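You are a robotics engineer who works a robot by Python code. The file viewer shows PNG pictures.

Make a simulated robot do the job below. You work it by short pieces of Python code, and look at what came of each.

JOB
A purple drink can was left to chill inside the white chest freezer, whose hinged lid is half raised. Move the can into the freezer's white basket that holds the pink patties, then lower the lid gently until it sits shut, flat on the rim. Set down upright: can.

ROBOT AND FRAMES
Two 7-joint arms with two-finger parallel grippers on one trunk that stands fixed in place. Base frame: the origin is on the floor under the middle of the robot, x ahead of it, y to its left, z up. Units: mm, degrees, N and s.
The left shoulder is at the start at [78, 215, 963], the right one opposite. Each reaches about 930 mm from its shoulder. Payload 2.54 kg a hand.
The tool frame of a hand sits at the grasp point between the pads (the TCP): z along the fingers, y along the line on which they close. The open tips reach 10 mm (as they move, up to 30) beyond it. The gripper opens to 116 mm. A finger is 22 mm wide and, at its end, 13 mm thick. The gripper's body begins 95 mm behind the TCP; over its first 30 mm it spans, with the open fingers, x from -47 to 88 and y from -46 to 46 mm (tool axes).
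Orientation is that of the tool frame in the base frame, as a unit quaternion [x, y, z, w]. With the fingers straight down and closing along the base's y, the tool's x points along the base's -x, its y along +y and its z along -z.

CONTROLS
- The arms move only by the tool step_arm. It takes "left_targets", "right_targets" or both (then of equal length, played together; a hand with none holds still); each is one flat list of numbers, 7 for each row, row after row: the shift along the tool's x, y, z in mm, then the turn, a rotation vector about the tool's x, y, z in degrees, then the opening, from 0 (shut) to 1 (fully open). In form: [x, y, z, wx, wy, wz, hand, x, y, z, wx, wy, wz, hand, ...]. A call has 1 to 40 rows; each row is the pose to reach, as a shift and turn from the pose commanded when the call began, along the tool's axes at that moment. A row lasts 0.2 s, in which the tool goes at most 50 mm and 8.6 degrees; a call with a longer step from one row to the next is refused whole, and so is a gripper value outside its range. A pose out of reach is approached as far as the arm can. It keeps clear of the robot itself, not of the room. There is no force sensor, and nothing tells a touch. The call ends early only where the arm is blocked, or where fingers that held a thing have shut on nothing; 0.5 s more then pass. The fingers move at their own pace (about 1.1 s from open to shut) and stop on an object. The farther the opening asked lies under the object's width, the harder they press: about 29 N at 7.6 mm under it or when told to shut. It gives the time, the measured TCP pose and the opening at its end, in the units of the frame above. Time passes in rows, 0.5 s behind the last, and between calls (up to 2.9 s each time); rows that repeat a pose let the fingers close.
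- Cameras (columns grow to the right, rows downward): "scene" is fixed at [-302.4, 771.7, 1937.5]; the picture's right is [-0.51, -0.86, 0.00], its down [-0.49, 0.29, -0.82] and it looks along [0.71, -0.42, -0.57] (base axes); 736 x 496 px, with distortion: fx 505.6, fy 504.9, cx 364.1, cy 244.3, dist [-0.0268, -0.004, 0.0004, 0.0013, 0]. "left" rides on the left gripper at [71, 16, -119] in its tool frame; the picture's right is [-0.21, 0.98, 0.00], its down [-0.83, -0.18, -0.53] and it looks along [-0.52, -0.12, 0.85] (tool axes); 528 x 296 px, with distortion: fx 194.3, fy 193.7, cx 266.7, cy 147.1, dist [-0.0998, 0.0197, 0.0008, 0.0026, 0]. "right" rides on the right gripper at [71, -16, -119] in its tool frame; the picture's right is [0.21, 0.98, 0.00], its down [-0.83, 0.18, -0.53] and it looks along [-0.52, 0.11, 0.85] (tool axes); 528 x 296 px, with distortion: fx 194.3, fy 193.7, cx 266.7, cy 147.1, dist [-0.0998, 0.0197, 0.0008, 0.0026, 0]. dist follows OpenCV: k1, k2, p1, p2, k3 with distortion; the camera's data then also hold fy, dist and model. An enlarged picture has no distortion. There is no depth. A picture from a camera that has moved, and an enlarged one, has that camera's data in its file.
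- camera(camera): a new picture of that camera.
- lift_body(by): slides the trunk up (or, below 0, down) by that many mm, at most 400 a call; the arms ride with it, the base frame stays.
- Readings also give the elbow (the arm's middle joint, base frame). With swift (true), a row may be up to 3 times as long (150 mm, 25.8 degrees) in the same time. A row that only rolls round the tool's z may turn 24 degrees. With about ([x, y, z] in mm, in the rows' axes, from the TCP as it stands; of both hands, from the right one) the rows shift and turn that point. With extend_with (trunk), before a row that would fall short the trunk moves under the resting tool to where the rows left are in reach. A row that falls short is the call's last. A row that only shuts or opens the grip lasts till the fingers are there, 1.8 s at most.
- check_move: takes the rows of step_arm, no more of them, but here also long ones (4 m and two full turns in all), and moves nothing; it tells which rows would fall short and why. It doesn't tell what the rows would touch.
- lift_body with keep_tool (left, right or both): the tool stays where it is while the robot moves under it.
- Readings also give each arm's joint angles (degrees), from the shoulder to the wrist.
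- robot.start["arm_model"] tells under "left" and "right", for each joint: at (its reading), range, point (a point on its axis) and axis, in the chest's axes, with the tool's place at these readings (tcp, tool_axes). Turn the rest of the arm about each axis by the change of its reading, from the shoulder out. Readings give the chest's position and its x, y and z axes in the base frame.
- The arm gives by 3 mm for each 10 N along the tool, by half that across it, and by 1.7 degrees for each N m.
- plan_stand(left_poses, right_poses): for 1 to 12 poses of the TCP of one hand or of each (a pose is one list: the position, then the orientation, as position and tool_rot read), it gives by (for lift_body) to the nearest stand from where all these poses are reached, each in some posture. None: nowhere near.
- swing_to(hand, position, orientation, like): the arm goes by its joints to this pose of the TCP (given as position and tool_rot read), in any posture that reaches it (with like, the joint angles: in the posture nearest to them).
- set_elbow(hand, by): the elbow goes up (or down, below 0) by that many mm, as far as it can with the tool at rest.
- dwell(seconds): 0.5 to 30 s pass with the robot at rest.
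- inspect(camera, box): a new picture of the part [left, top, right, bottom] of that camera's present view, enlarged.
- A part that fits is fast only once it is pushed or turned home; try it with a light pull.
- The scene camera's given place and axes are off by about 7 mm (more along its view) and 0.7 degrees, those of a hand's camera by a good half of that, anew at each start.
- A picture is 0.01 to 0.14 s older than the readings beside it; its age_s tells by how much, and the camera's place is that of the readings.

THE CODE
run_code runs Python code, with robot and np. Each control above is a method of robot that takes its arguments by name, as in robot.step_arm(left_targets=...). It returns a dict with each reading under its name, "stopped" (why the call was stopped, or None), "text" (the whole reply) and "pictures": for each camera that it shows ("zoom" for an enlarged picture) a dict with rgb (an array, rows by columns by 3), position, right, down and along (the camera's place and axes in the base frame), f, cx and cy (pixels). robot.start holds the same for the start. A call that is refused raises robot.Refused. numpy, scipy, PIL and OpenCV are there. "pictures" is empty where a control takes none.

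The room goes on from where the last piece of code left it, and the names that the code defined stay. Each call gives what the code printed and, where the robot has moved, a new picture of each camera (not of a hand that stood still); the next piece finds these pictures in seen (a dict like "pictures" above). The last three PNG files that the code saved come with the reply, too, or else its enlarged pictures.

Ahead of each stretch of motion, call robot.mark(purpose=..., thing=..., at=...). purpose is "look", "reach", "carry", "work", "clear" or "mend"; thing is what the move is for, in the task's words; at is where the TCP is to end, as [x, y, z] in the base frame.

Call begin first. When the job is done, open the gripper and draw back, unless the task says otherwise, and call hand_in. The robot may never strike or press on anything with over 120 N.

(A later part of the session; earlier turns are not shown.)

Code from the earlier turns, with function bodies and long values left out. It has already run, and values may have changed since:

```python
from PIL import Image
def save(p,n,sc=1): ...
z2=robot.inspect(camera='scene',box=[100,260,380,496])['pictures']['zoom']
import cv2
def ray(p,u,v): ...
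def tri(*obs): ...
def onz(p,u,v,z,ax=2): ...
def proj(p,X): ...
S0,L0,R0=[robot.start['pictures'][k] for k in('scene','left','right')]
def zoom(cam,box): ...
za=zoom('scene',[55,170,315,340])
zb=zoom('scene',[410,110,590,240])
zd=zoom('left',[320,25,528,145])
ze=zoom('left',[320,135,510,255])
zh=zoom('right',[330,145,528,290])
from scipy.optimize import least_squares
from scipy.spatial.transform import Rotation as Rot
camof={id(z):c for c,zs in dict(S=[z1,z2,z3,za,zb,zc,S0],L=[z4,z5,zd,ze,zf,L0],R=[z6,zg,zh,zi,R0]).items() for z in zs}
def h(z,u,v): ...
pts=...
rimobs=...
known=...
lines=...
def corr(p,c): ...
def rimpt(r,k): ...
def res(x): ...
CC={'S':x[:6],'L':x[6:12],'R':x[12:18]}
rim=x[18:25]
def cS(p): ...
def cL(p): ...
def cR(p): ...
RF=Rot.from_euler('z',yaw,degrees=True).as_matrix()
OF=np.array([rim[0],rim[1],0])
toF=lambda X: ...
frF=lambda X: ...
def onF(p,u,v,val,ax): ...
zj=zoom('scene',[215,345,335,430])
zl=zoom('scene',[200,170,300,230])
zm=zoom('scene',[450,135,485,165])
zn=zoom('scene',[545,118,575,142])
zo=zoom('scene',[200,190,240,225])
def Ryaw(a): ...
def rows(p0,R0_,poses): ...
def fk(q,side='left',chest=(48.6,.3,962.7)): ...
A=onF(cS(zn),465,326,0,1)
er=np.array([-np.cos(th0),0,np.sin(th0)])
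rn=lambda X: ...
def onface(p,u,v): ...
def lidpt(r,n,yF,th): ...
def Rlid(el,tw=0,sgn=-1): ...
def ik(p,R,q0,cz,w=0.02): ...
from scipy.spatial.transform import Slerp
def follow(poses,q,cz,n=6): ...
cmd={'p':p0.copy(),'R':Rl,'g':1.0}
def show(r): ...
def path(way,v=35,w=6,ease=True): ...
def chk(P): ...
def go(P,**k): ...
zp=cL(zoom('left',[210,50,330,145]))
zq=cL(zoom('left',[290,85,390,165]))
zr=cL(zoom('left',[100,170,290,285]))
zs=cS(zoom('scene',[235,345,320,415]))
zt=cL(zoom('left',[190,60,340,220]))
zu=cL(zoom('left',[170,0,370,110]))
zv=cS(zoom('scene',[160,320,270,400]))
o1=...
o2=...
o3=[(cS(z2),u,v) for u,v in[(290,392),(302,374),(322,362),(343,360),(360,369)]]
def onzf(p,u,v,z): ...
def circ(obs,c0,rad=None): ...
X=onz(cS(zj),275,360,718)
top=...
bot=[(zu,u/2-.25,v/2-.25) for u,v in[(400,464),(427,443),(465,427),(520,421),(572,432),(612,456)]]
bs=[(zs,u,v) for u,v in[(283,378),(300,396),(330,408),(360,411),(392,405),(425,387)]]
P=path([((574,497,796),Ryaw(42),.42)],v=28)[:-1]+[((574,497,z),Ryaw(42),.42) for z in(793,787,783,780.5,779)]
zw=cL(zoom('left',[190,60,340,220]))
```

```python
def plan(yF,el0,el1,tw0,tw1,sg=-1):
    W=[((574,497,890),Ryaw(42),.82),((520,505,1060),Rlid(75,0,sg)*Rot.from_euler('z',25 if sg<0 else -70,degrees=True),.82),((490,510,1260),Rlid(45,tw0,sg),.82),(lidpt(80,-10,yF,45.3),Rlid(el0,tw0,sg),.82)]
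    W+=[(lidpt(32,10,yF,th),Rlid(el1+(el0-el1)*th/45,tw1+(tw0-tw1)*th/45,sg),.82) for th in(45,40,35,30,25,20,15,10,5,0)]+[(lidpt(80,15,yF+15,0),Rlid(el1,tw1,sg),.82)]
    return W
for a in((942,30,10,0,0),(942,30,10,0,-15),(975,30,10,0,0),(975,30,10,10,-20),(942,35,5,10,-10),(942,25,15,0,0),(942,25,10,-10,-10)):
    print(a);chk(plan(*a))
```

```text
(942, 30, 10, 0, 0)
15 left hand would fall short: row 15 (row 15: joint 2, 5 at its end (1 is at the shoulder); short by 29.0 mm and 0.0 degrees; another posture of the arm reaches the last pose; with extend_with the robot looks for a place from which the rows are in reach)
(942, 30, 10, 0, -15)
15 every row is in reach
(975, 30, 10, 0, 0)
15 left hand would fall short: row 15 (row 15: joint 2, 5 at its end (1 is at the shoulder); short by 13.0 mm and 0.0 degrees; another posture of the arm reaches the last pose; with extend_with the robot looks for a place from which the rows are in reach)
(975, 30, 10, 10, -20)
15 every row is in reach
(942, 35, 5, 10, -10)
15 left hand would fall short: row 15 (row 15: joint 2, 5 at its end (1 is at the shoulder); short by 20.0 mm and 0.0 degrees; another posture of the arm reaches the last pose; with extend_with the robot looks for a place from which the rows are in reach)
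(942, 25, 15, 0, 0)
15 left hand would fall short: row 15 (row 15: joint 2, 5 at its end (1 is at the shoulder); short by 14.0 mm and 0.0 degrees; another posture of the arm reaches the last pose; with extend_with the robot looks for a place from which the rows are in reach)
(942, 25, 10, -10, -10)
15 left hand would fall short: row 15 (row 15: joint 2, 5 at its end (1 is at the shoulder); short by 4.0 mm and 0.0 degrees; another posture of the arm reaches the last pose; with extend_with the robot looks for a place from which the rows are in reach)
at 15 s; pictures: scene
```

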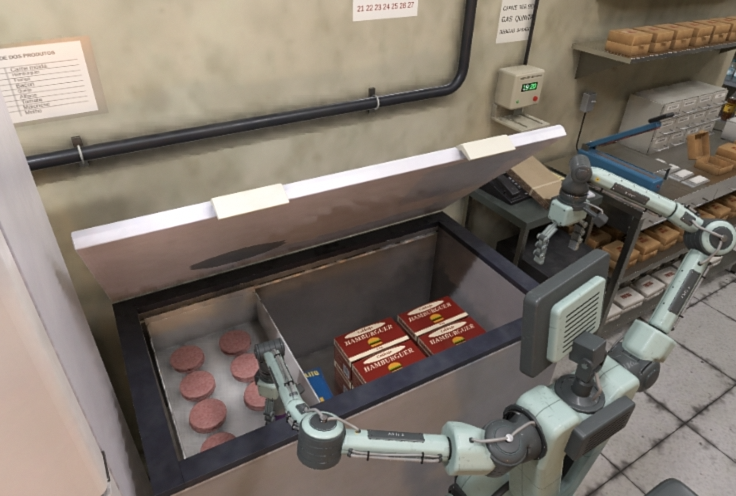

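```python
YF=955;TW=-4
W=plan(YF,30,10,TW,TW);W[-1]=(lidpt(90,15,YF+25,0),Rlid(10,-18),.85);chk(W)
def clear(P):
    out=[]
    for p,R,g in P:
        Q=[(sx,sy*(g*58+t),z) for sx in(-13,13) for sy in(-1,1) for t,z in((0,26),(14,26),(28,0),(30,-45))]+[(a,b,z) for a in(-47,90) for b in(-48,48) for z in(-95,-150)]+[(a,b,-280) for a in(-50,50) for b in(-50,50)]
        d=[]
        for q_ in Q:
            r_,n_=rn(toF(p+R.apply(q_)));d.append(min(np.hypot(max(r_,0),max(-n_,n_-39,0)),np.hypot(max(r_-30,-r_,0),max(-16-n_,n_-37,0))))
        out.append(round(min(d)))
    return out
save_cmd=dict(cmd)
cmd.update(p=np.array([574,497,782.]),g=.84)
PRE=lidpt(85,-5,YF,45.3)
Rm=Slerp([0,1],Rot.concatenate([Ryaw(42),Rlid(30,TW)]))
P=path([((574,497,885),Ryaw(42),.84),((525,503,1050),Rm(.3),.84),((485,508,1250),Rm(.72),.84),((505,509,1390),Rm(.95),.84),(PRE,Rm(1),.84)],v=40)
cmd.update(save_cmd)
P=[((574,497,782),Ryaw(42),.42),((574,497,782),Ryaw(42),.84)]+P
print(PRE,clear(P));chk(P)
```

```text
15 every row is in reach
[ 551.68  508.65 1456.26] [216, 216, 203, 180, 153, 134, 126, 123, 107, 105, 119, 148, 142, 125, 103, 78, 48, 27, 30, 39, 41, 33]
22 every row is in reach
at 15 s; pictures: scene
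```

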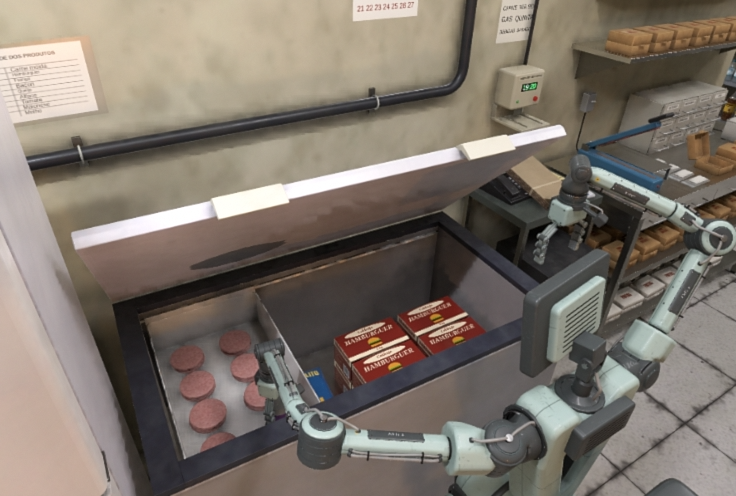

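```python
cmd.update(p=np.array([574,497,782.]),g=.84)
P=path([((574,497,885),Ryaw(42),.84),((545,501,1000),Rm(.2),.84)],v=38)
cmd.update(save_cmd)
P=[((574,497,782),Ryaw(42),.42),((574,497,782),Ryaw(42),.84)]+P
robot.mark(purpose='clear',thing='purple drink can',at=[545,501,1000])
if chk(P): r=go(P)
zx=cS(zoom('scene',[160,320,360,470]))
```

```text
10 every row is in reach
{'stopped': None, 'time': 18.5, 'left_position': [544.9, 500.8, 1000.5], 'left_tool_rot': [-0.419, 0.902, -0.08, 0.069], 'left_finger_gap': 96.5, 'left_joint angles': [131.7, 72.0, -113.7, 80.4, 103.0, -96.5, 57.9], 'left_elbow': [179.0, 543.5, 1116.9], 'right_position': [357.3, -214.2, 1205.2], "left joints allow a turn about the tool's z of": [230.0, -110.0], 'chest position': [48.4, 0.6, 1043.5]}
at 19 s; pictures: scene, left, 059_zoom.png
```

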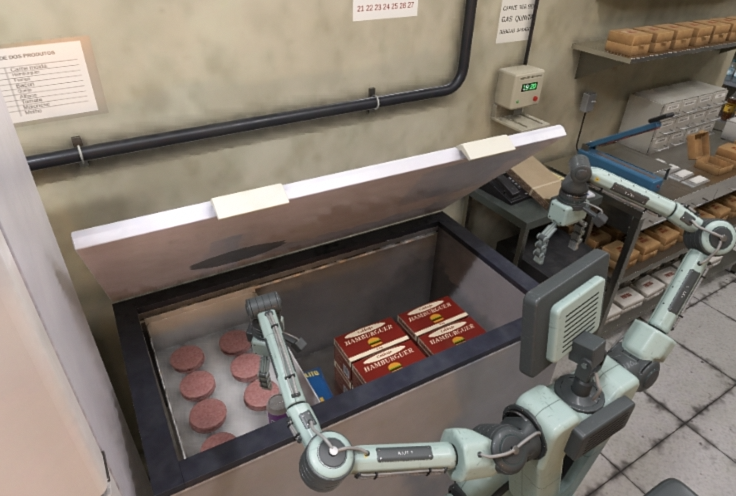

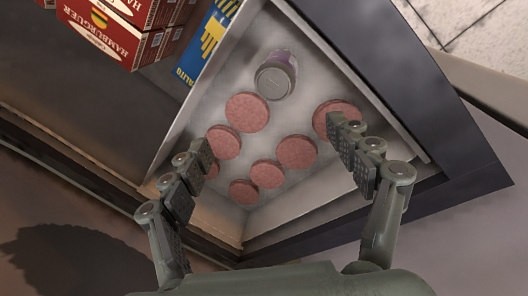

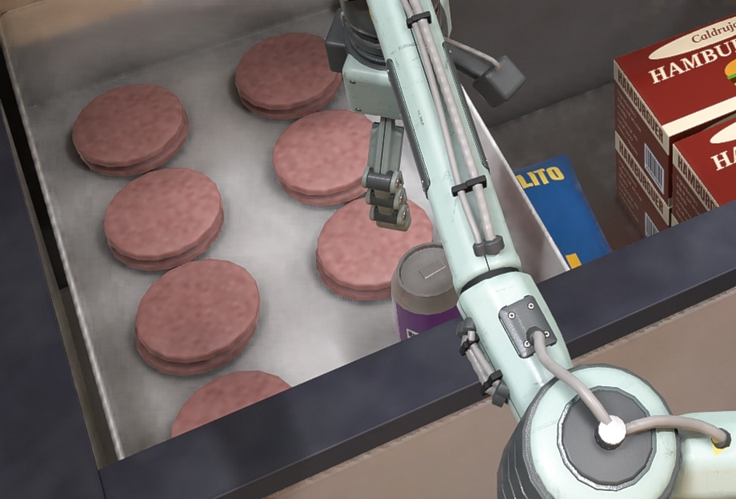

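```python
L4=cL(seen['left']);print('can top',tri((L4,272,84),(zx,432,269)),'rim corner',tri((L4,514,184),(cS(z2),187,498)),rimpt(rim,('o',0,1)),tri((L4,444,172),(cS(z2),241,422)),rimpt(rim,('i',0,1)))
PRE=lidpt(88,-3,YF,45.3)
P=path([((485,508,1230),Rm(.68),.84),((492,509,1395),Rm(.95),.84),(PRE,Rm(1),.84)],v=40)
print(clear(P))
robot.mark(purpose='reach',thing='freezer lid',at=[float(v) for v in PRE])
if chk(P): r=go(P)
zy=cS(zoom('scene',[170,130,330,250]))
```

```text
can top (array([571. , 494.7, 821. ]), [1.6, 1.6]) rim corner (array([422.6, 840.9, 883.4]), [1.5, 1.5]) [423.79 836.5  879.05] (array([483.3, 771.3, 873.1]), [2.7, 2.7]) [482.79 773.83 879.05]
[105, 106, 118, 144, 148, 139, 115, 91, 64, 46, 34, 46, 49, 43, 33]
15 every row is in reach
{'stopped': None, 'time': 22.0, 'left_position': [552.4, 508.3, 1458.8], 'left_tool_rot': [-0.59, 0.634, -0.38, 0.324], 'left_finger_gap': 96.5, 'left_joint angles': [153.3, 42.1, -91.1, 28.9, 95.7, -94.2, 76.4], 'left_elbow': [200.7, 433.2, 1284.1], 'right_position': [357.2, -214.3, 1205.2], "left joints allow a turn about the tool's z of": [250.0, -90.0], 'chest position': [47.6, 0.1, 1043.0]}
at 22 s; pictures: scene, left, 063_zoom.png
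```

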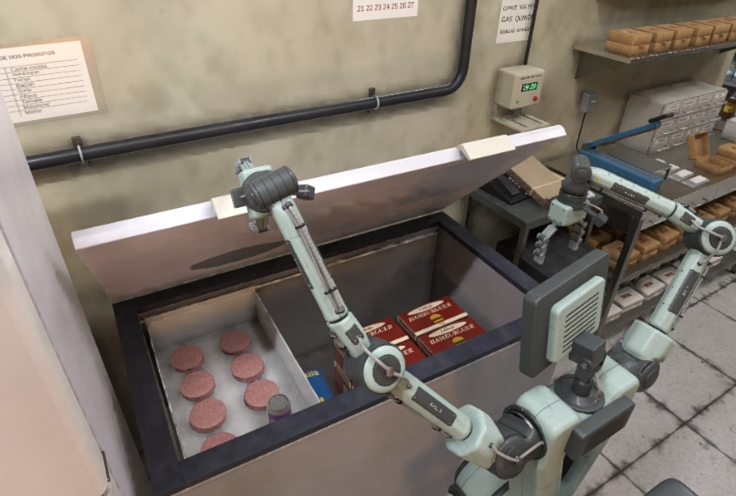

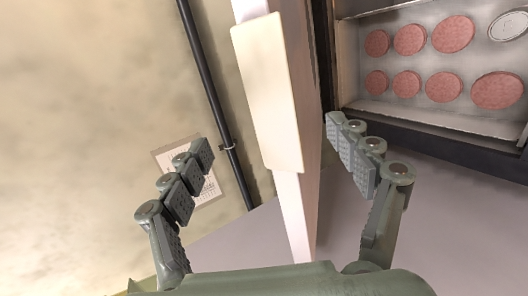

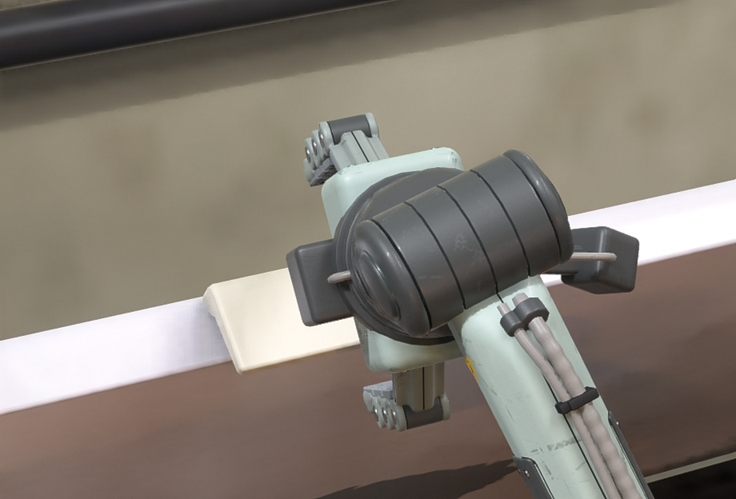

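```python
L5=cL(seen['left'])
ya=cL(zoom('left',[200,0,340,60]));save(ya,'a.png',2)
yb=cL(zoom('left',[230,135,350,205]));save(yb,'b.png',2)
im=cv2.resize(L5['rgb'],None,fx=3,fy=3,interpolation=cv2.INTER_CUBIC)
for yF in(866,1017):
    pp=np.array([proj(L5,lidpt(a,b,yF,45.28)) for a,b in[(0,0),(0,24),(-12,38),(16,35),(22,25),(29,-15),(23,-15)]])*3+1
    cv2.polylines(im,[pp.astype(np.int32)],False,(255,0,0),1)
Image.fromarray(im).save('c.png')
```

```text
at 22 s; pictures: a.png, b.png, c.png
```

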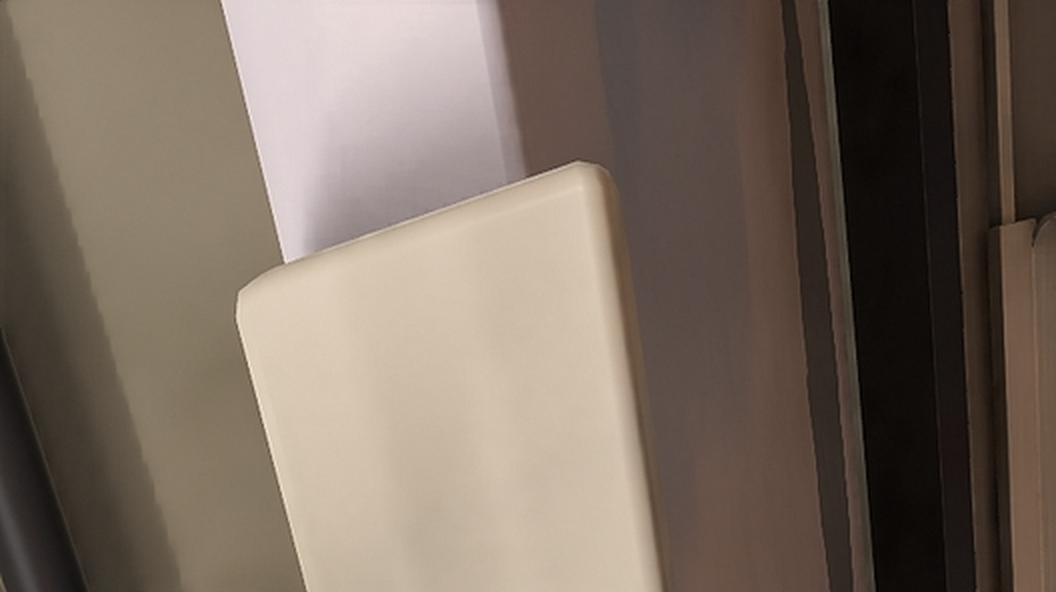

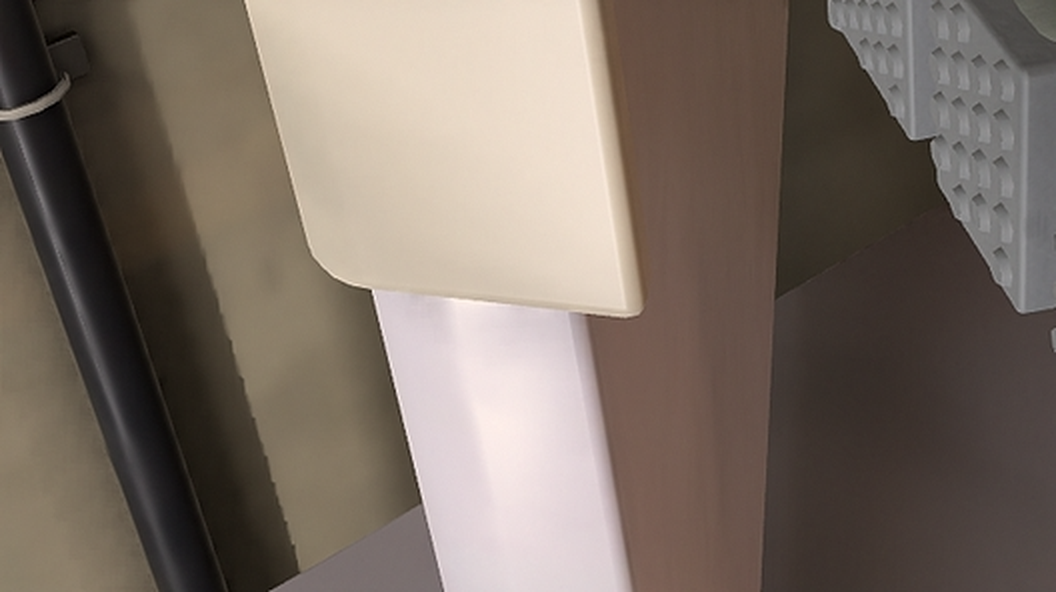

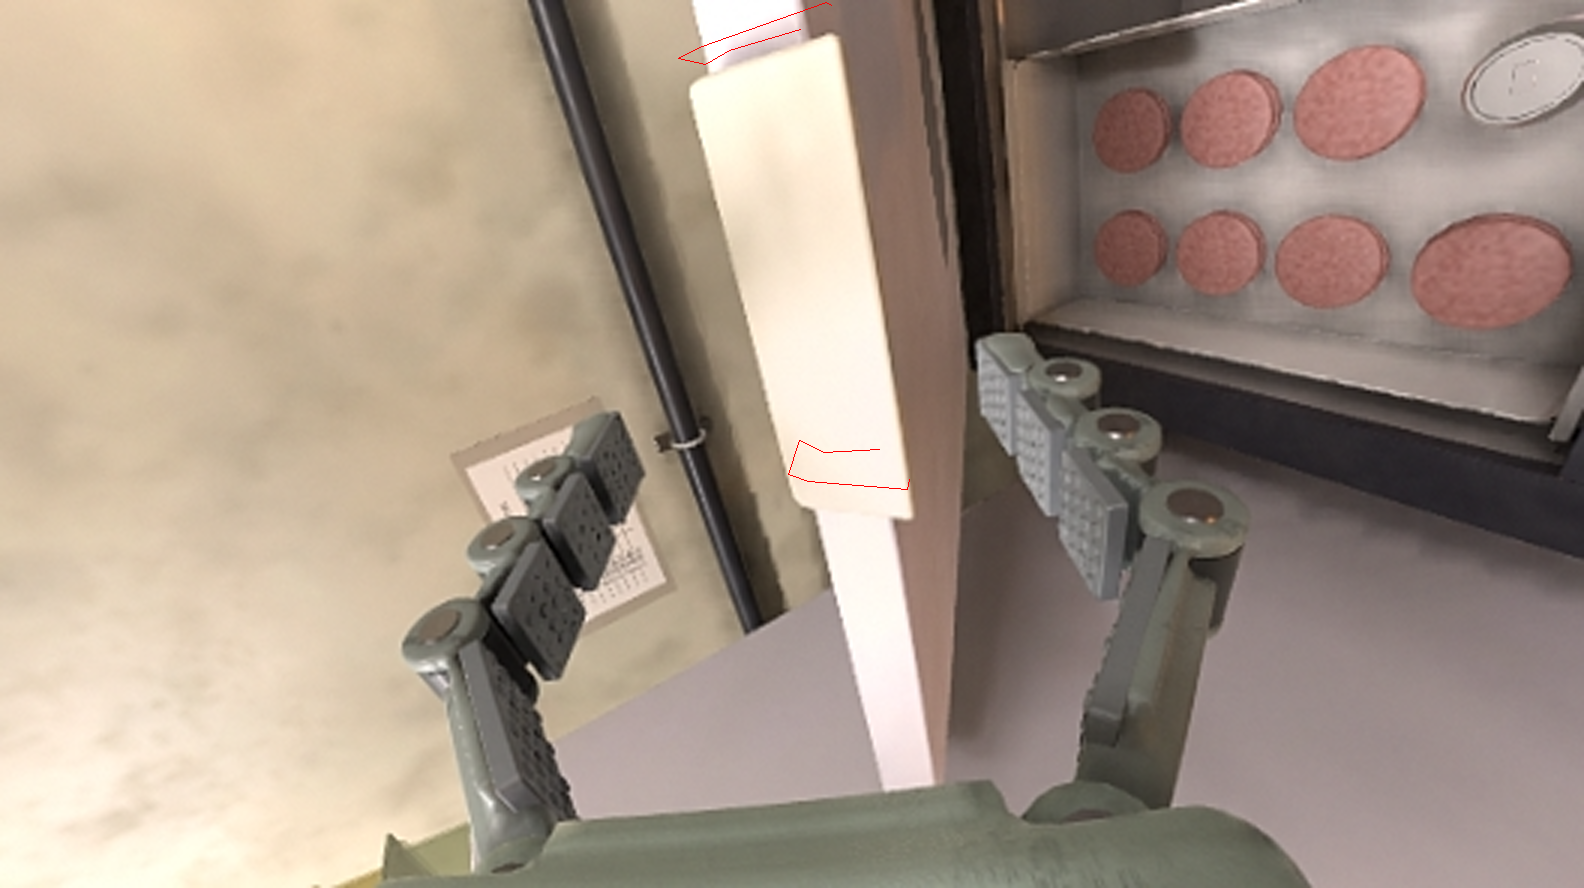

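```python
for n,ob in dict(lipR=[h(ya,590,168),(cS(zl),655,262)],lipL=[h(yb,628,312),(cS(zo),360,410)],topR=[h(ya,270,275),(cS(zl),600,133)],topL=[h(yb,345,284),(cS(zo),250,121)],corner=[(L5,314.5,264),(cS(za),59,235)],
   clip=[(L5,228,146),(cS(S0),81,155)],P4=[(L5,376.5,82),(cS(z2),260,203)],Q1=[(L5,452,34),(cS(z2),416,278)],can=[(L5,508,25.5),(zx,432,269)],fl=[h(ya,990,228),(cS(za),566,333)]).items():
    X,e=tri(*ob);print(n,X,e,toF(X),rn(toF(X)))
for u,v in[(484,0),(502,0),(222,0)]: 
    o,d=ray(*h(ya,u,v));print([rn(toF(o+d*t)) for t in(190,200,210,220)])
```

```text
lipR [ 547.2  433.2 1431.8] [0.0, 0.0] [ 135.5  879.4 1431.8] [ 69.2 -23.5]
lipL [ 573.   571.3 1418.1] [0.8, 0.8] [ 157.1 1018.3 1418.1] [ 44.2 -17.8]
topR [ 601.8  426.6 1441.7] [3.4, 3.4] [ 190.3  874.5 1441.7] [37.7 22.4]
topL [ 609.3  571.7 1442.5] [2.4, 2.4] [ 193.4 1019.8 1442.5] [36.  25.1]
corner [ 624.4  831.4 1396.5] [1.6, 1.6] [ 200.7 1279.8 1396.5] [-1.8 -2. ]
clip [1195.3  775.7 1355.9] [3.4, 3.4] [ 773.  1241.3 1355.9] [-433.3  376.1]
P4 [933.5 660.9 744.7] [3.0, 3.0] [ 514.8 1118.7  744.7] [-685.9 -237.5]
Q1 [693.9 509.1 734.8] [5.3, 5.3] [279.9 959.7 734.8] [-527.7 -411.3]
can [567.  500.6 829.1] [6.0, 6.0] [153.3 947.4 829.1] [-371.6 -435. ]
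fl [1008.7  397.7  882.9] [6.8, 6.8] [597.9 857.9 882.9] [-646.2  -81.2]
[array([22.3, -6. ]), array([12.9, -3.7]), array([ 3.3, -1.5]), array([-6.1,  0.8])]
[array([21.9, -7.9]), array([12.3, -5.6]), array([ 2.7, -3.5]), array([-6.7, -1.3])]
[array([31.7, 19.1]), array([22.7, 22.7]), array([13.6, 26.4]), array([ 4.6, 30. ])]
at 22 s; pictures: none, as the robot has not moved
```

```python
# hand camera correction expressed in the camera's own frame
def unc(p,c):
    q=dict(p);Rm_=Rot.from_rotvec(np.radians(c[3:])).as_matrix().T;q['position']=np.array(p['position'])-c[:3]
    for k in('right','down','along'): q[k]=Rm_@np.array(p[k])
    return q
def corr2(p,c):
    M=np.array([p['right'],p['down'],p['along']]).T
    return corr(p,np.concatenate([M@c[:3],M@c[3:]]))
uL={n:unc(globals()[n],CC['L']) for n in('L1','L2','L3','L4','L5','ya','yb','zr','zp')}
uS={n:unc(globals()[n],CC['S']) for n in('zx','zy','zv','zs')}
for v in uL.values(): camof[id(v)]='L'
for v in list(uS.values())+[zl,zo,zm,zn]: camof[id(v)]='S'
pts2={k:list(v) for k,v in pts.items()}
pts2['can']+=[h(uL['zp'],509,392)]
pts2['b8']+=[(uL['L1'],195.5,45),(uL['L2'],162,54)];pts2['b5']+=[(uL['L1'],51,84)]
pts2['flange']+=[h(uL['zr'],157,458),h(uL['ya'],990,228)]
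pts2['P4']=[h(uL['zr'],805,285),(uS['zv'],193,229),(uL['L5'],375.5,82)]
pts2['P2']+=[(uL['L5'],442,87)]
pts2['can2']=[(uL['L4'],272,84),(uS['zx'],432,269),(uL['L5'],508,25.5)]
pts2['clip']=[(uL['L5'],228,146),(S0,81,155)]
rimobs2={k:list(v) for k,v in rimobs.items()}
rimobs2[('o',0,1)]=[(uL['L4'],514,184),(z2,187,498)];rimobs2[('i',0,1)]+=[(uL['L4'],444,172)]
wr=np.array(r['left_position'])+Rot.from_quat(r['left_tool_rot']).apply([0,0,-235])
known2=known+[(wr,(uS['zy'],460,243))]
names2=list(pts2)
def res2(x):
    C={'S':x[:6],'L':x[6:12],'R':x[12:18]};r=x[18:25];out=[]
    out+=list(x[:3]/7)+list(x[3:6]/.6)+list(x[6:9]/3)+list(x[9:12]/.35)+list(x[12:15]/3)+list(x[15:18]/.35)
    cache={}
    def cp(p):
        if id(p) not in cache: cache[id(p)]=corr2(p,C[camof[id(p)]])
        return cache[id(p)]
    def e(X,o,w=1):
        c=camof[id(o[0])];sg=np.hypot(1.0,o[0]['f']*.0007) if c=='S' else np.hypot(.7,o[0]['f']*.002)
        return list((proj(cp(o[0]),X)-np.array(o[1:]))/sg*w)
    for i,n in enumerate(names2):
        for o in pts2[n]: out+=e(x[34+3*i:37+3*i],o)
    for k,os_ in rimobs2.items():
        for o in os_: out+=e(rimpt(r,k),o)
    for X,o in known2: out+=e(X,o,.4)
    for k,o in lines:
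        p=cp(o[0]);a=proj(p,rimpt(r,(k,0,0)));b=proj(p,rimpt(r,(k,0,1)));d=(b-a)/np.linalg.norm(b-a);v=np.array(o[1:])-a
        out.append((d[0]*v[1]-d[1]*v[0])/1.5)
    F=lambda X:Rot.from_euler('z',r[6],degrees=True).apply(X)+[r[0],r[1],0]
    ax,az,lx,lz,y1,y2,tx,tz,ov=x[25:34]
    out+=e(F([ax,-ov,az]),(zn,465,326))+e(F([ax,r[3]+ov,az]),(za,59,235))+e(F([ax,r[3]+ov,az]),(uL['L5'],313,265),.3)+[ov/4]
    out+=e(F([lx,y1,lz]),h(uL['ya'],590,168))+e(F([lx,y1,lz]),(zl,655,262))+e(F([lx,y2,lz]),h(uL['yb'],628,312))+e(F([lx,y2,lz]),(zo,360,410))
    out+=e(F([tx,y1,tz]),h(uL['ya'],262,280),.3)+e(F([tx,y1,tz]),(zl,600,133),.3)+e(F([tx,y2,tz]),h(uL['yb'],335,280),.3)+e(F([tx,y2,tz]),(zo,250,121),.3)
    return np.array(out)
x0=np.concatenate([np.zeros(18),rim,[200,1399,170,1409,870,1020,207,1435,0]]+[tri(*pts2[n])[0] for n in names2])
sol2=least_squares(res2,x0,loss='soft_l1');x2=sol2.x
print(x2[:18].reshape(3,6));print(x2[18:25],rim);print(x2[25:34]);print(np.sqrt(np.diag(np.linalg.inv(sol2.jac.T@sol2.jac)))[18:34])
print(res2(x2).round(1))
F2=lambda X:Rot.from_euler('z',x2[24],degrees=True).apply(X)+[x2[18],x2[19],0]
ax,az,lx,lz,y1,y2,tx,tz,ov=x2[25:34]
for n,X in dict(edge=[ax,950,az],lipR=[lx,y1,lz],lipL=[lx,y2,lz],top=[tx,950,tz],rimfront=[0,950,x2[23]],rimback=[x2[20],950,x2[23]]).items(): print(n,F2(X),toF(F2(X)),rn(toF(F2(X))))
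```

```text
[[-0.13 -0.42 12.26  0.52  0.87 -0.88]
 [ 0.55 -0.38 -5.87  0.59  0.39 -0.04]
 [ 4.25  1.46 -1.4  -0.45  0.29  0.32]]
[ 381.05 -434.94  703.96 1268.93   61.42  886.58   -1.83] [ 385.22 -441.76  708.53 1278.84   60.86  879.05   -1.73]
[ 199.02 1399.89  160.03 1416.58  862.35 1007.66  196.04 1440.12   -1.35]
[2.19 3.59 3.89 6.11 0.81 3.46 0.11 2.49 1.84 2.32 1.74 4.32 4.77 3.59 2.2  1.61]
[-0.  -0.1  1.8  0.9  1.4 -1.5  0.2 -0.1 -2.   1.7  1.1 -0.1  1.4  0.5 -0.5 -1.3  0.8  0.9  0.9 -0.3  0.2 -0.2  0.1 -0.6  0.2  0.2 -0.1 -0.1 -0.2
 -0.3 -0.   0.2  0.1 -0.7  0.4 -0.2  0.  -0.4  0.   0.  -0.1 -0.1  0.1  0.2  0.2  0.2 -0.2  1.1  0.1 -0.4  0.4 -0.1 -0.7 -0.2  0.2  0.3 -0.3  0.8
  0.  -0.6  0.8  0.6  0.1  1.1  0.4  0.3 -0.3  0.2  0.1 -0.3  0.8  2.  -0.3 -0.6 -0.6 -0.4  0.6  2.4 -0.1 -0.9  0.5 -0.2 -0.1  0.6 -1.1  0.5  1.
  0.6  0.3  0.4 -0.2  0.1  0.3  0.4 -0.5  1.1  0.2  0.4  0.1  0.1 -0.  -0.4  1.6  0.1  0.1 -1.  -0.6  0.8 -0.   1.   1.  -1.5 -0.7  0.3 -0.5 -0.7
 -3.5  0.6  0.5 -0.8  0.2  0.8 -0.2  0.   0.2 -0.2 -0.5 -0.1 -2.1 -0.1  5.  10.5  0.8 -1.2 -1.3 -1.   1.5 -0.4  0.6 -0.  -0.9 -0.3 -1.8 -0.6  0.4
  0.5  1.6  0.  -0.7 -0.5  1.6  2.   0.9 -1.9 -1.3  1.  -0.1  0.2 -0.1 -0.1 -0.1  1.2 -0.3 -0.7 -0.2 -0.7  1.2  1.8 -0.  -0.3 -1.  -1.   0.4  0.1
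  0.6  0.1 -0.2  0.8  1.2]
edge [ 610.28  508.22 1399.89] [ 196.3  956.3 1399.9] [ 3.7 -2.8]
lipR [ 568.51  421.87 1416.58] [ 157.2  868.8 1416.6] [ 43.1 -18.8]
lipL [ 573.15  567.1  1416.58] [ 157.4 1014.1 1416.6] [ 43.  -18.7]
top [ 607.31  508.32 1440.12] [ 193.3  956.3 1440.1] [34.4 23.4]
rimfront [411.37 514.57 886.58] [ -2.7 956.7 886.6] [-221.  -505.3]
rimback [1114.97  492.11  886.58] [701.3 955.5 886.6] [-716.3   -5.1]
at 22 s; pictures: none, as the robot has not moved
```

```python
def onr(p,u,v,rr):
    o,d=ray(p,u,v);o=RF.T@(o-OF);d=RF.T@d;return o+d*(((A-o)@er+rr)/(d@er))
cL2=lambda p:corr2(p,x2[6:12]);cS2=lambda p:corr2(p,x2[:6])
for rr in(30,38,46,54):
    for nm,fL,fS in(('fit1',cL,cS),('fit2',cL2,cS2)):
        a=onr(*h(fL(uL['ya']),590,168),rr);b=onr(*h(fL(uL['yb']),628,312),rr);c=onr(fS(zl),655,262,rr);d=onr(fS(zo),360,410,rr)
        e_=onr(fS(zb),424,151,rr);f_=onr(fS(zm),417,400,rr)
        print(rr,nm,'hand',(b-a)[1].round(1),a[1].round(),rn(a)[1],rn(b)[1],'scene',(d-c)[1].round(1),c[1].round(),rn(c)[1],rn(d)[1],'mirror of right',(1279-f_[1]).round(),(f_-e_)[1].round(1))
```

```text
30 fit1 hand 154.9 875.0 -15.9 -14.0 scene 149.1 867.0 -13.3 -14.9 mirror of right 900.0 149.4
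30 fit2 hand 156.7 867.0 -16.5 -15.2 scene 148.2 864.0 -14.6 -16.0 mirror of right 900.0 148.5
38 fit1 hand 147.8 876.0 -17.5 -15.6 scene 147.9 869.0 -15.4 -17.0 mirror of right 893.0 148.2
38 fit2 hand 149.6 868.0 -18.0 -16.9 scene 147.0 866.0 -16.7 -18.1 mirror of right 893.0 147.3
46 fit1 hand 140.6 877.0 -19.0 -17.3 scene 146.7 872.0 -17.5 -19.1 mirror of right 887.0 147.0
46 fit2 hand 142.5 869.0 -19.6 -18.5 scene 145.8 869.0 -18.8 -20.2 mirror of right 887.0 146.1
54 fit1 hand 133.4 878.0 -20.6 -18.9 scene 145.5 874.0 -19.6 -21.1 mirror of right 880.0 145.8
54 fit2 hand 135.5 870.0 -21.2 -20.1 scene 144.6 871.0 -20.9 -22.3 mirror of right 880.0 144.9
at 22 s; pictures: none, as the robot has not moved
```

```python
def plan2(yF,rel0,rel1,tw):
    W=[(lidpt(35,5,yF,th),Rlid(th+rel1+(rel0-rel1)*th/45.3,tw),.84) for th in(45.3,40,35,30,25,20,15,10,5,0,-.7)]
    W+=[(lidpt(92,5,yF+25,0),Rlid(rel1+5,tw-14),.84)]
    return W
for a in((955,-8,-8,-4),(955,-8,-3,-4),(955,-8,0,-4),(955,-10,-10,-8),(965,-10,-5,-5),(965,-8,-5,0),(945,-8,-5,-8),(955,-5,-5,0)):
    print(a);chk(plan2(*a))
```

```text
(955, -8, -8, -4)
12 left hand would fall short: row 1 (row 1: joint 4 at its end (1 is at the shoulder); short by 13.0 mm and 2.0 degrees; another posture of the arm reaches the last pose; with extend_with the robot looks for a place from which the rows are in reach)
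(955, -8, -3, -4)
12 left hand would fall short: row 1 (row 1: joint 4 at its end (1 is at the shoulder); short by 13.0 mm and 2.0 degrees; another posture of the arm reaches the last pose; with extend_with the robot looks for a place from which the rows are in reach)
(955, -8, 0, -4)
12 left hand would fall short: row 1 (row 1: joint 4 at its end (1 is at the shoulder); short by 13.0 mm and 2.0 degrees; another posture of the arm reaches the last pose; with extend_with the robot looks for a place from which the rows are in reach)
(955, -10, -10, -8)
12 left hand would fall short: row 1 (row 1: the arm is stretched; short by 13.0 mm and 2.0 degrees; another posture of the arm reaches the last pose; with extend_with the robot looks for a place from which the rows are in reach)
(965, -10, -5, -5)
12 left hand would fall short: row 1 (row 1: joint 4 at its end (1 is at the shoulder); short by 11.0 mm and 1.0 degrees; another posture of the arm reaches the last pose; with extend_with the robot looks for a place from which the rows are in reach)
(965, -8, -5, 0)
12 left hand would fall short: row 1 (row 1: the arm is stretched; short by 6.0 mm and 1.0 degrees; another posture of the arm reaches the last pose; with extend_with the robot looks for a place from which the rows are in reach)
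(945, -8, -5, -8)
12 left hand would fall short: row 1 (row 1: the arm is stretched; short by 18.0 mm and 3.0 degrees; another posture of the arm reaches the last pose; with extend_with the robot looks for a place from which the rows are in reach)
(955, -5, -5, 0)
12 left hand would fall short: row 1, 10, 11, 12 (row 1: joint 4 at its end (1 is at the shoulder); short by 18.0 mm and 4.0 degrees; another posture of the arm reaches the last pose; with extend_with the robot looks for a place from which the rows are in reach)
at 22 s; pictures: scene
```

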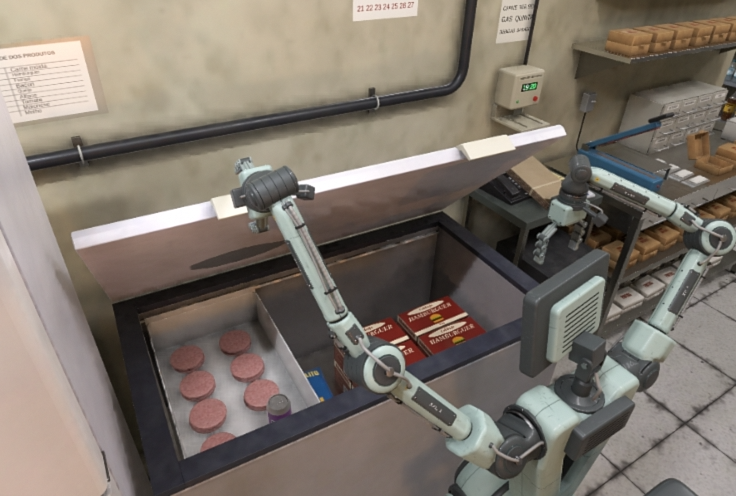

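```python
ok=chk(plan2(955,-15.5,-3,-4))
GP=lidpt(34,3.5,YF,45.3)
if ok:
    robot.mark(purpose='reach',thing='freezer lid',at=[float(v) for v in GP])
    P=path([(GP,Rlid(29.8,TW),.72)],v=22);P.append((GP,Rlid(29.8,TW),.355))
    if chk(P): r=go(P)
    yc=zoom('left',[180,60,370,220]);save(yc,'a.png',2);yd=zoom('scene',[205,155,305,240]);save(yd,'b.png')
```

```text
12 every row is in reach
6 every row is in reach
{'stopped': None, 'time': 24.5, 'left_position': [594.2, 507.7, 1426.0], 'left_tool_rot': [-0.588, 0.632, -0.382, 0.329], 'left_finger_gap': 45.4, 'left_joint angles': [147.8, 46.1, -89.5, 36.4, 95.5, -88.7, 79.2], 'left_elbow': [214.2, 453.8, 1259.9], 'right_position': [357.3, -214.3, 1205.2], "left joints allow a turn about the tool's z of": [250.0, -90.0], 'chest position': [47.6, -0.0, 1043.1]}
at 25 s; pictures: scene, left, a.png, b.png
```

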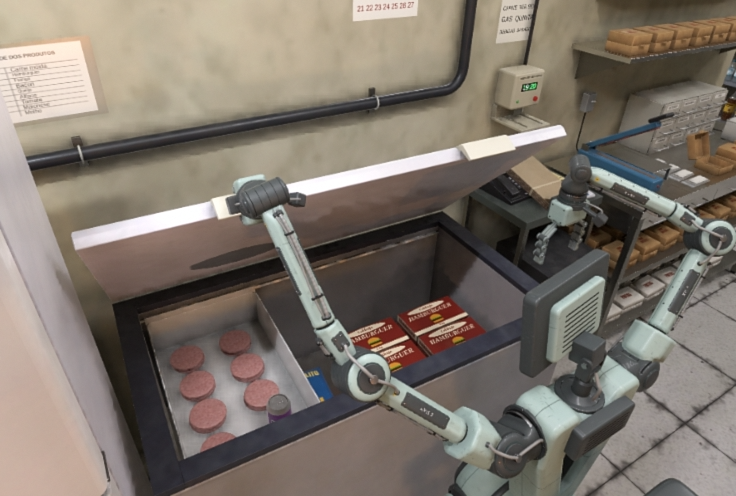

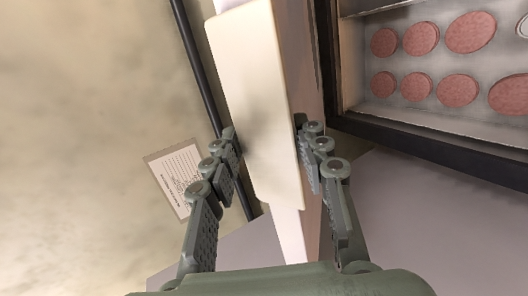

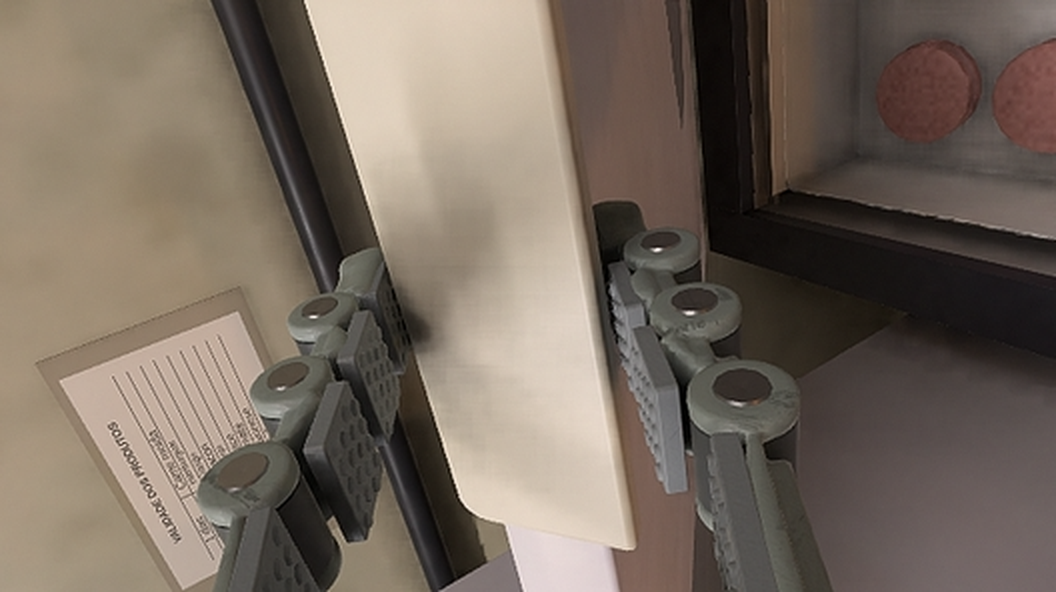

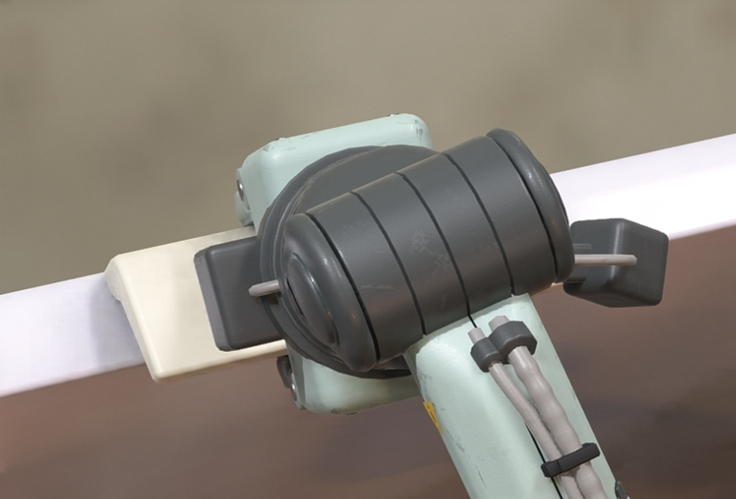

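```python
HF=np.array([715.,0,894.])
def arc(th):
    k=max(th,0)/45.3
    return (lidpt(36-2*k,6-2.5*k,YF,th),Rlid(th-4-11.5*k,TW),.355 if th>24 else .385)
ths=[44.6,43.3,41.6]+list(np.arange(39.7,24,-1.9))+[23,22.2]
P=[arc(t) for t in ths]
robot.mark(purpose='work',thing='freezer lid',at=[float(v) for v in P[-1][0]])
if chk(P): r=go(P)
print(P[-1][0],P[-1][1].as_quat())
ye=zoom('left',[180,60,370,220]);save(ye,'a.png',2)
```

```text
14 every row is in reach
{'stopped': None, 'time': 27.7, 'left_position': [426.1, 511.3, 1173.5], 'left_tool_rot': [-0.528, 0.572, -0.47, 0.416], 'left_finger_gap': 48.1, 'left_joint angles': [148.9, 114.2, -91.7, 118.7, 93.6, -69.2, 92.5], 'left_elbow': [14.7, 541.3, 934.1], 'right_position': [357.4, -213.9, 1205.3], "left joints allow a turn about the tool's z of": [260.0, -80.0], 'chest position': [48.0, 0.7, 1042.7]}
[ 427.39  512.4  1174.85] [-0.53  0.57 -0.47  0.42]
at 28 s; pictures: scene, left, a.png
```

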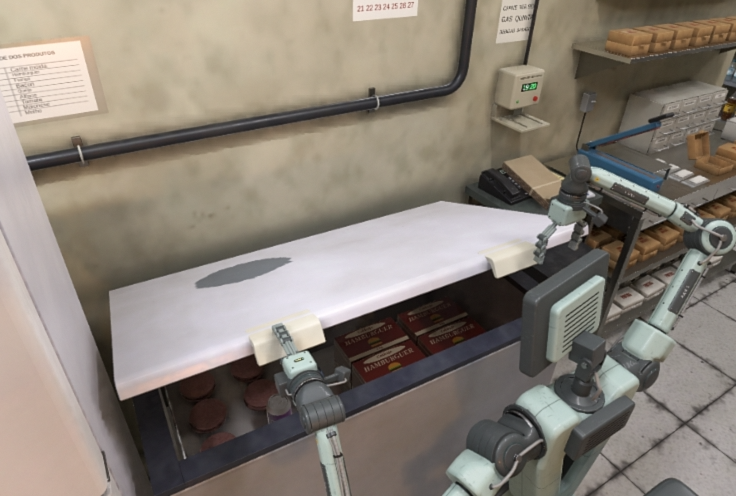

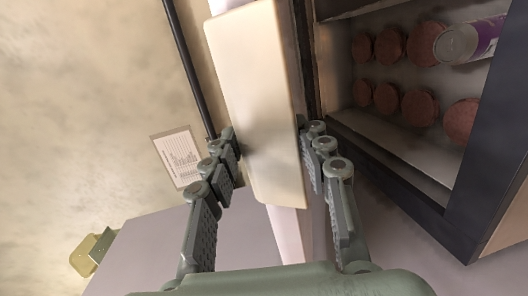

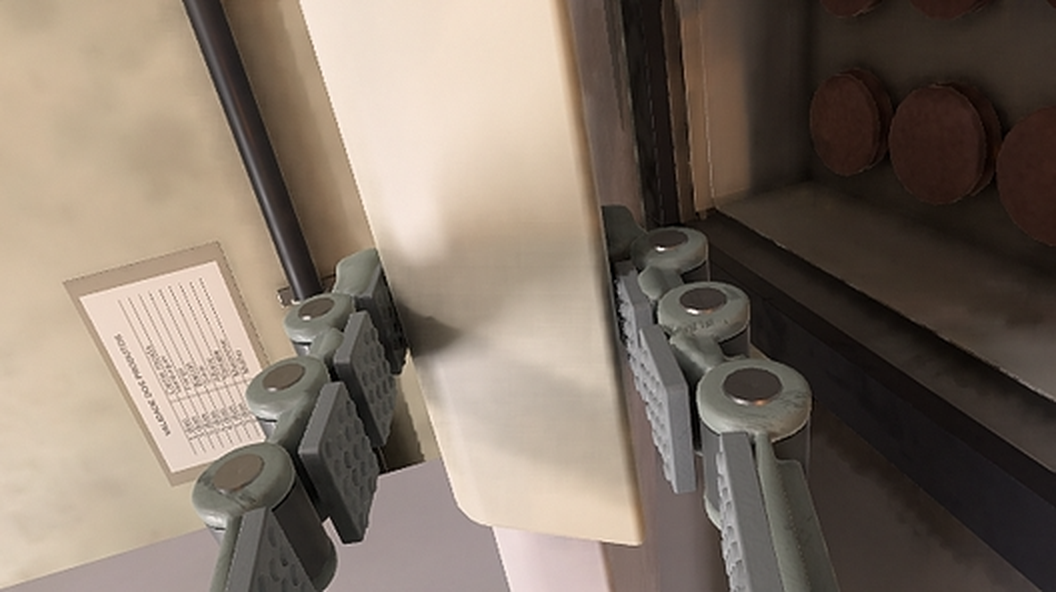

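```python
ths=[21.5,20.2]+list(np.arange(18.5,5,-1.8))+[4.4,3.3,2.7]
P=[arc(t) for t in ths]
chk(P+[arc(0),arc(-.8),(lidpt(92,5,YF+25,0),Rlid(2,TW-14),.8)])
robot.mark(purpose='work',thing='freezer lid',at=[float(v) for v in P[-1][0]])
if chk(P): r=go(P)
print(P[-1][0],P[-1][1].as_quat())
yf=zoom('left',[180,60,420,280]);save(yf,'a.png',2)
yg=zoom('scene',[130,380,360,496]);save(yg,'b.png')
yh=zoom('right',[130,30,528,220]);save(yh,'c.png',2)
```

```text
16 left hand would fall short: row 14, 15, 16 (row 14: joint 2, 5 at its end (1 is at the shoulder); short by 30.0 mm and 2.0 degrees; another posture of the arm reaches the last pose; with extend_with the robot looks for a place from which the rows are in reach)
13 every row is in reach
{'stopped': None, 'time': 30.6, 'left_position': [373.0, 512.4, 924.3], 'left_tool_rot': [0.463, -0.512, 0.535, -0.486], 'left_finger_gap': 49.5, 'left_joint angles': [113.2, 147.5, -117.6, 125.9, 162.5, -22.5, -6.2], 'left_elbow': [-179.4, 419.0, 922.1], 'right_position': [357.3, -213.7, 1205.3], "left joints allow a turn about the tool's z of": [160.0, -170.0], 'chest position': [47.5, -0.7, 1042.0]}
[373.1  514.04 925.65] [ 0.47 -0.52  0.53 -0.48]
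at 31 s; pictures: scene, left, a.png, b.png, c.png
```

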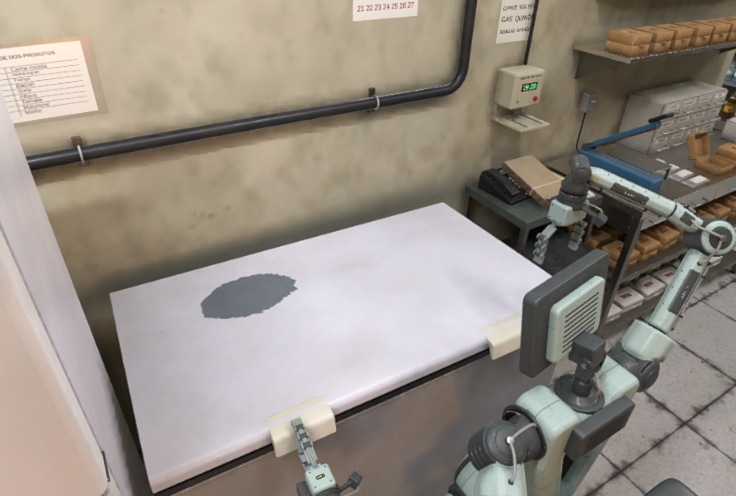

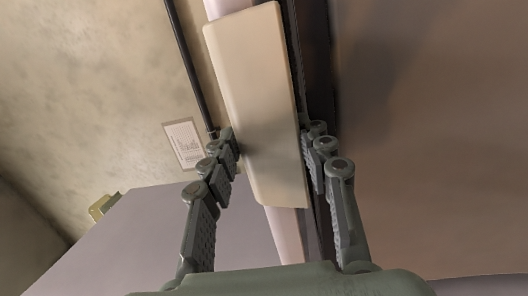

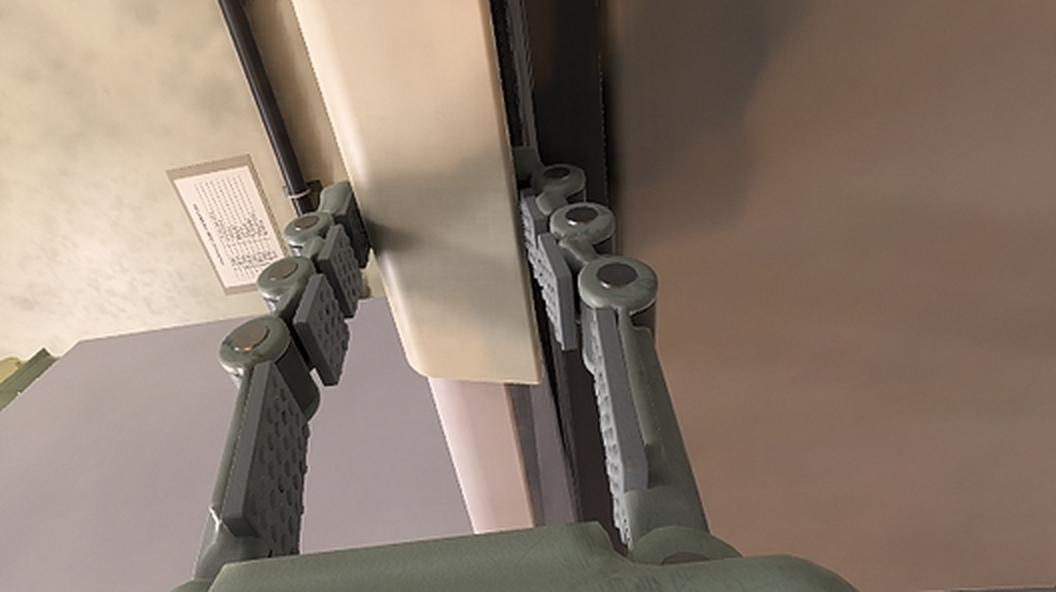

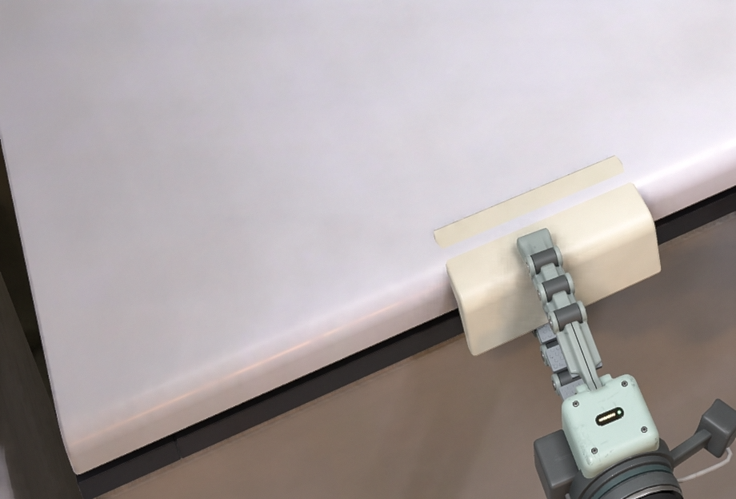

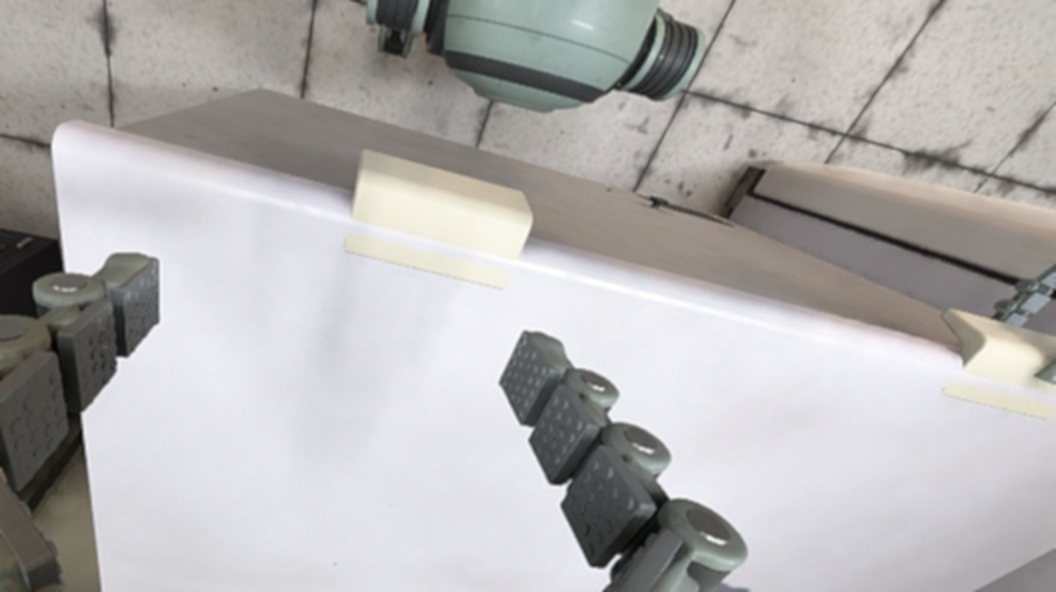

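```python
print('scene lid corner',onF(cS(yg),76,475,1279,1),onF(cS(yg),76,475,-5,0),'rim',onF(cS(yg),84,497,0,0))
for f in(cL,cL2):
    print('hand: lid bottom',onF(*h(f(yf),534,525),-5,0),'rim top',onF(*h(f(yf),580,520),0,0),onF(*h(f(yf),545,20),0,0),'rim bottom',onF(*h(f(yf),600,20),0,0))
def fin(el1,tw1,th1=-.6):
    P=[]
    for t in(.15,.38,.6,.76,.87,.95,1):
        th=2.7+(th1-2.7)*t;k=min(1,t/.8)
        P.append((lidpt(36,6,YF,th),Rlid(-2+(el1+2)*k,TW+(tw1-TW)*k),.385))
    return P
for a in((-2,-4),(2,-4),(5,-4),(-2,-10),(0,-10),(2,-8),(2,-12),(-2,-16),(0,-20)):
    P=fin(*a);print(a,end=' ');chk(P+[(lidpt(60,6,YF+14,0),Rlid(a[0]+4,a[1]-6),.8),(lidpt(100,25,YF+45,0),Rlid(a[0]+10,a[1]-14),.8)])
```

```text
scene lid corner [ -14.4 1279.   910.7] [  -5.  1280.2  896.9] rim [   0.  1281.1  862.7]
hand: lid bottom [  -5.  1175.2  916.8] rim top [   0.  1182.7  890.5] [  0.  913.  880.8] rim bottom [  0.  916.6 864.3]
hand: lid bottom [  -5.  1168.6  913.2] rim top [   0.  1175.6  887. ] [  0.  906.8 879. ] rim bottom [  0.  910.3 862.2]
(-2, -4) 9 left hand would fall short: row 2, 3, 4, 5, 6, 7 (row 2: joint 2, 5 at its end (1 is at the shoulder); short by 9.0 mm and 0.0 degrees; another posture of the arm reaches the last pose; with extend_with the robot looks for a place from which the rows are in reach)
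(2, -4) 9 every row is in reach
(5, -4) 9 every row is in reach
(-2, -10) 9 every row is in reach
(0, -10) 9 every row is in reach
(2, -8) 9 every row is in reach
(2, -12) 9 every row is in reach
(-2, -16) 9 every row is in reach
(0, -20) 9 every row is in reach
at 31 s; pictures: scene
```

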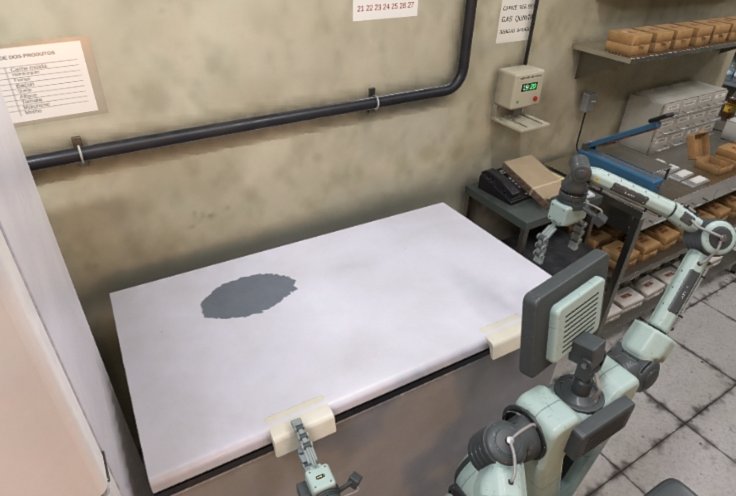

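```python
P=[]
for t in(.12,.3,.48,.62,.73,.82,.89,.95,1):
    th=2.7*(1-t);k=min(1,t/.8);P.append((lidpt(36,6,YF,th),Rlid(-2+4*k,TW-4*k),.385))
robot.mark(purpose='work',thing='freezer lid',at=[float(v) for v in P[-1][0]])
if chk(P): r=go(P)
print(P[-1][0],P[-1][1].as_quat())
yi=zoom('left',[240,180,380,275]);save(yi,'a.png',2)
yj=zoom('scene',[130,380,360,496]);save(yj,'b.png')
```

```text
9 every row is in reach
{'stopped': None, 'time': 32.6, 'left_position': [371.9, 512.0, 901.0], 'left_tool_rot': [0.456, -0.537, 0.541, -0.46], 'left_finger_gap': 51.5, 'left_joint angles': [115.9, 146.8, -119.7, 121.5, 156.2, -28.8, -2.1], 'left_elbow': [-174.7, 420.7, 909.3], 'right_position': [355.2, -216.6, 1205.8], "left joints allow a turn about the tool's z of": [170.0, -180.0], 'chest position': [46.9, -0.6, 1044.6]}
[372.33 514.07 890.15] [-0.46  0.55 -0.53  0.45]
at 33 s; pictures: scene, left, a.png, b.png
```

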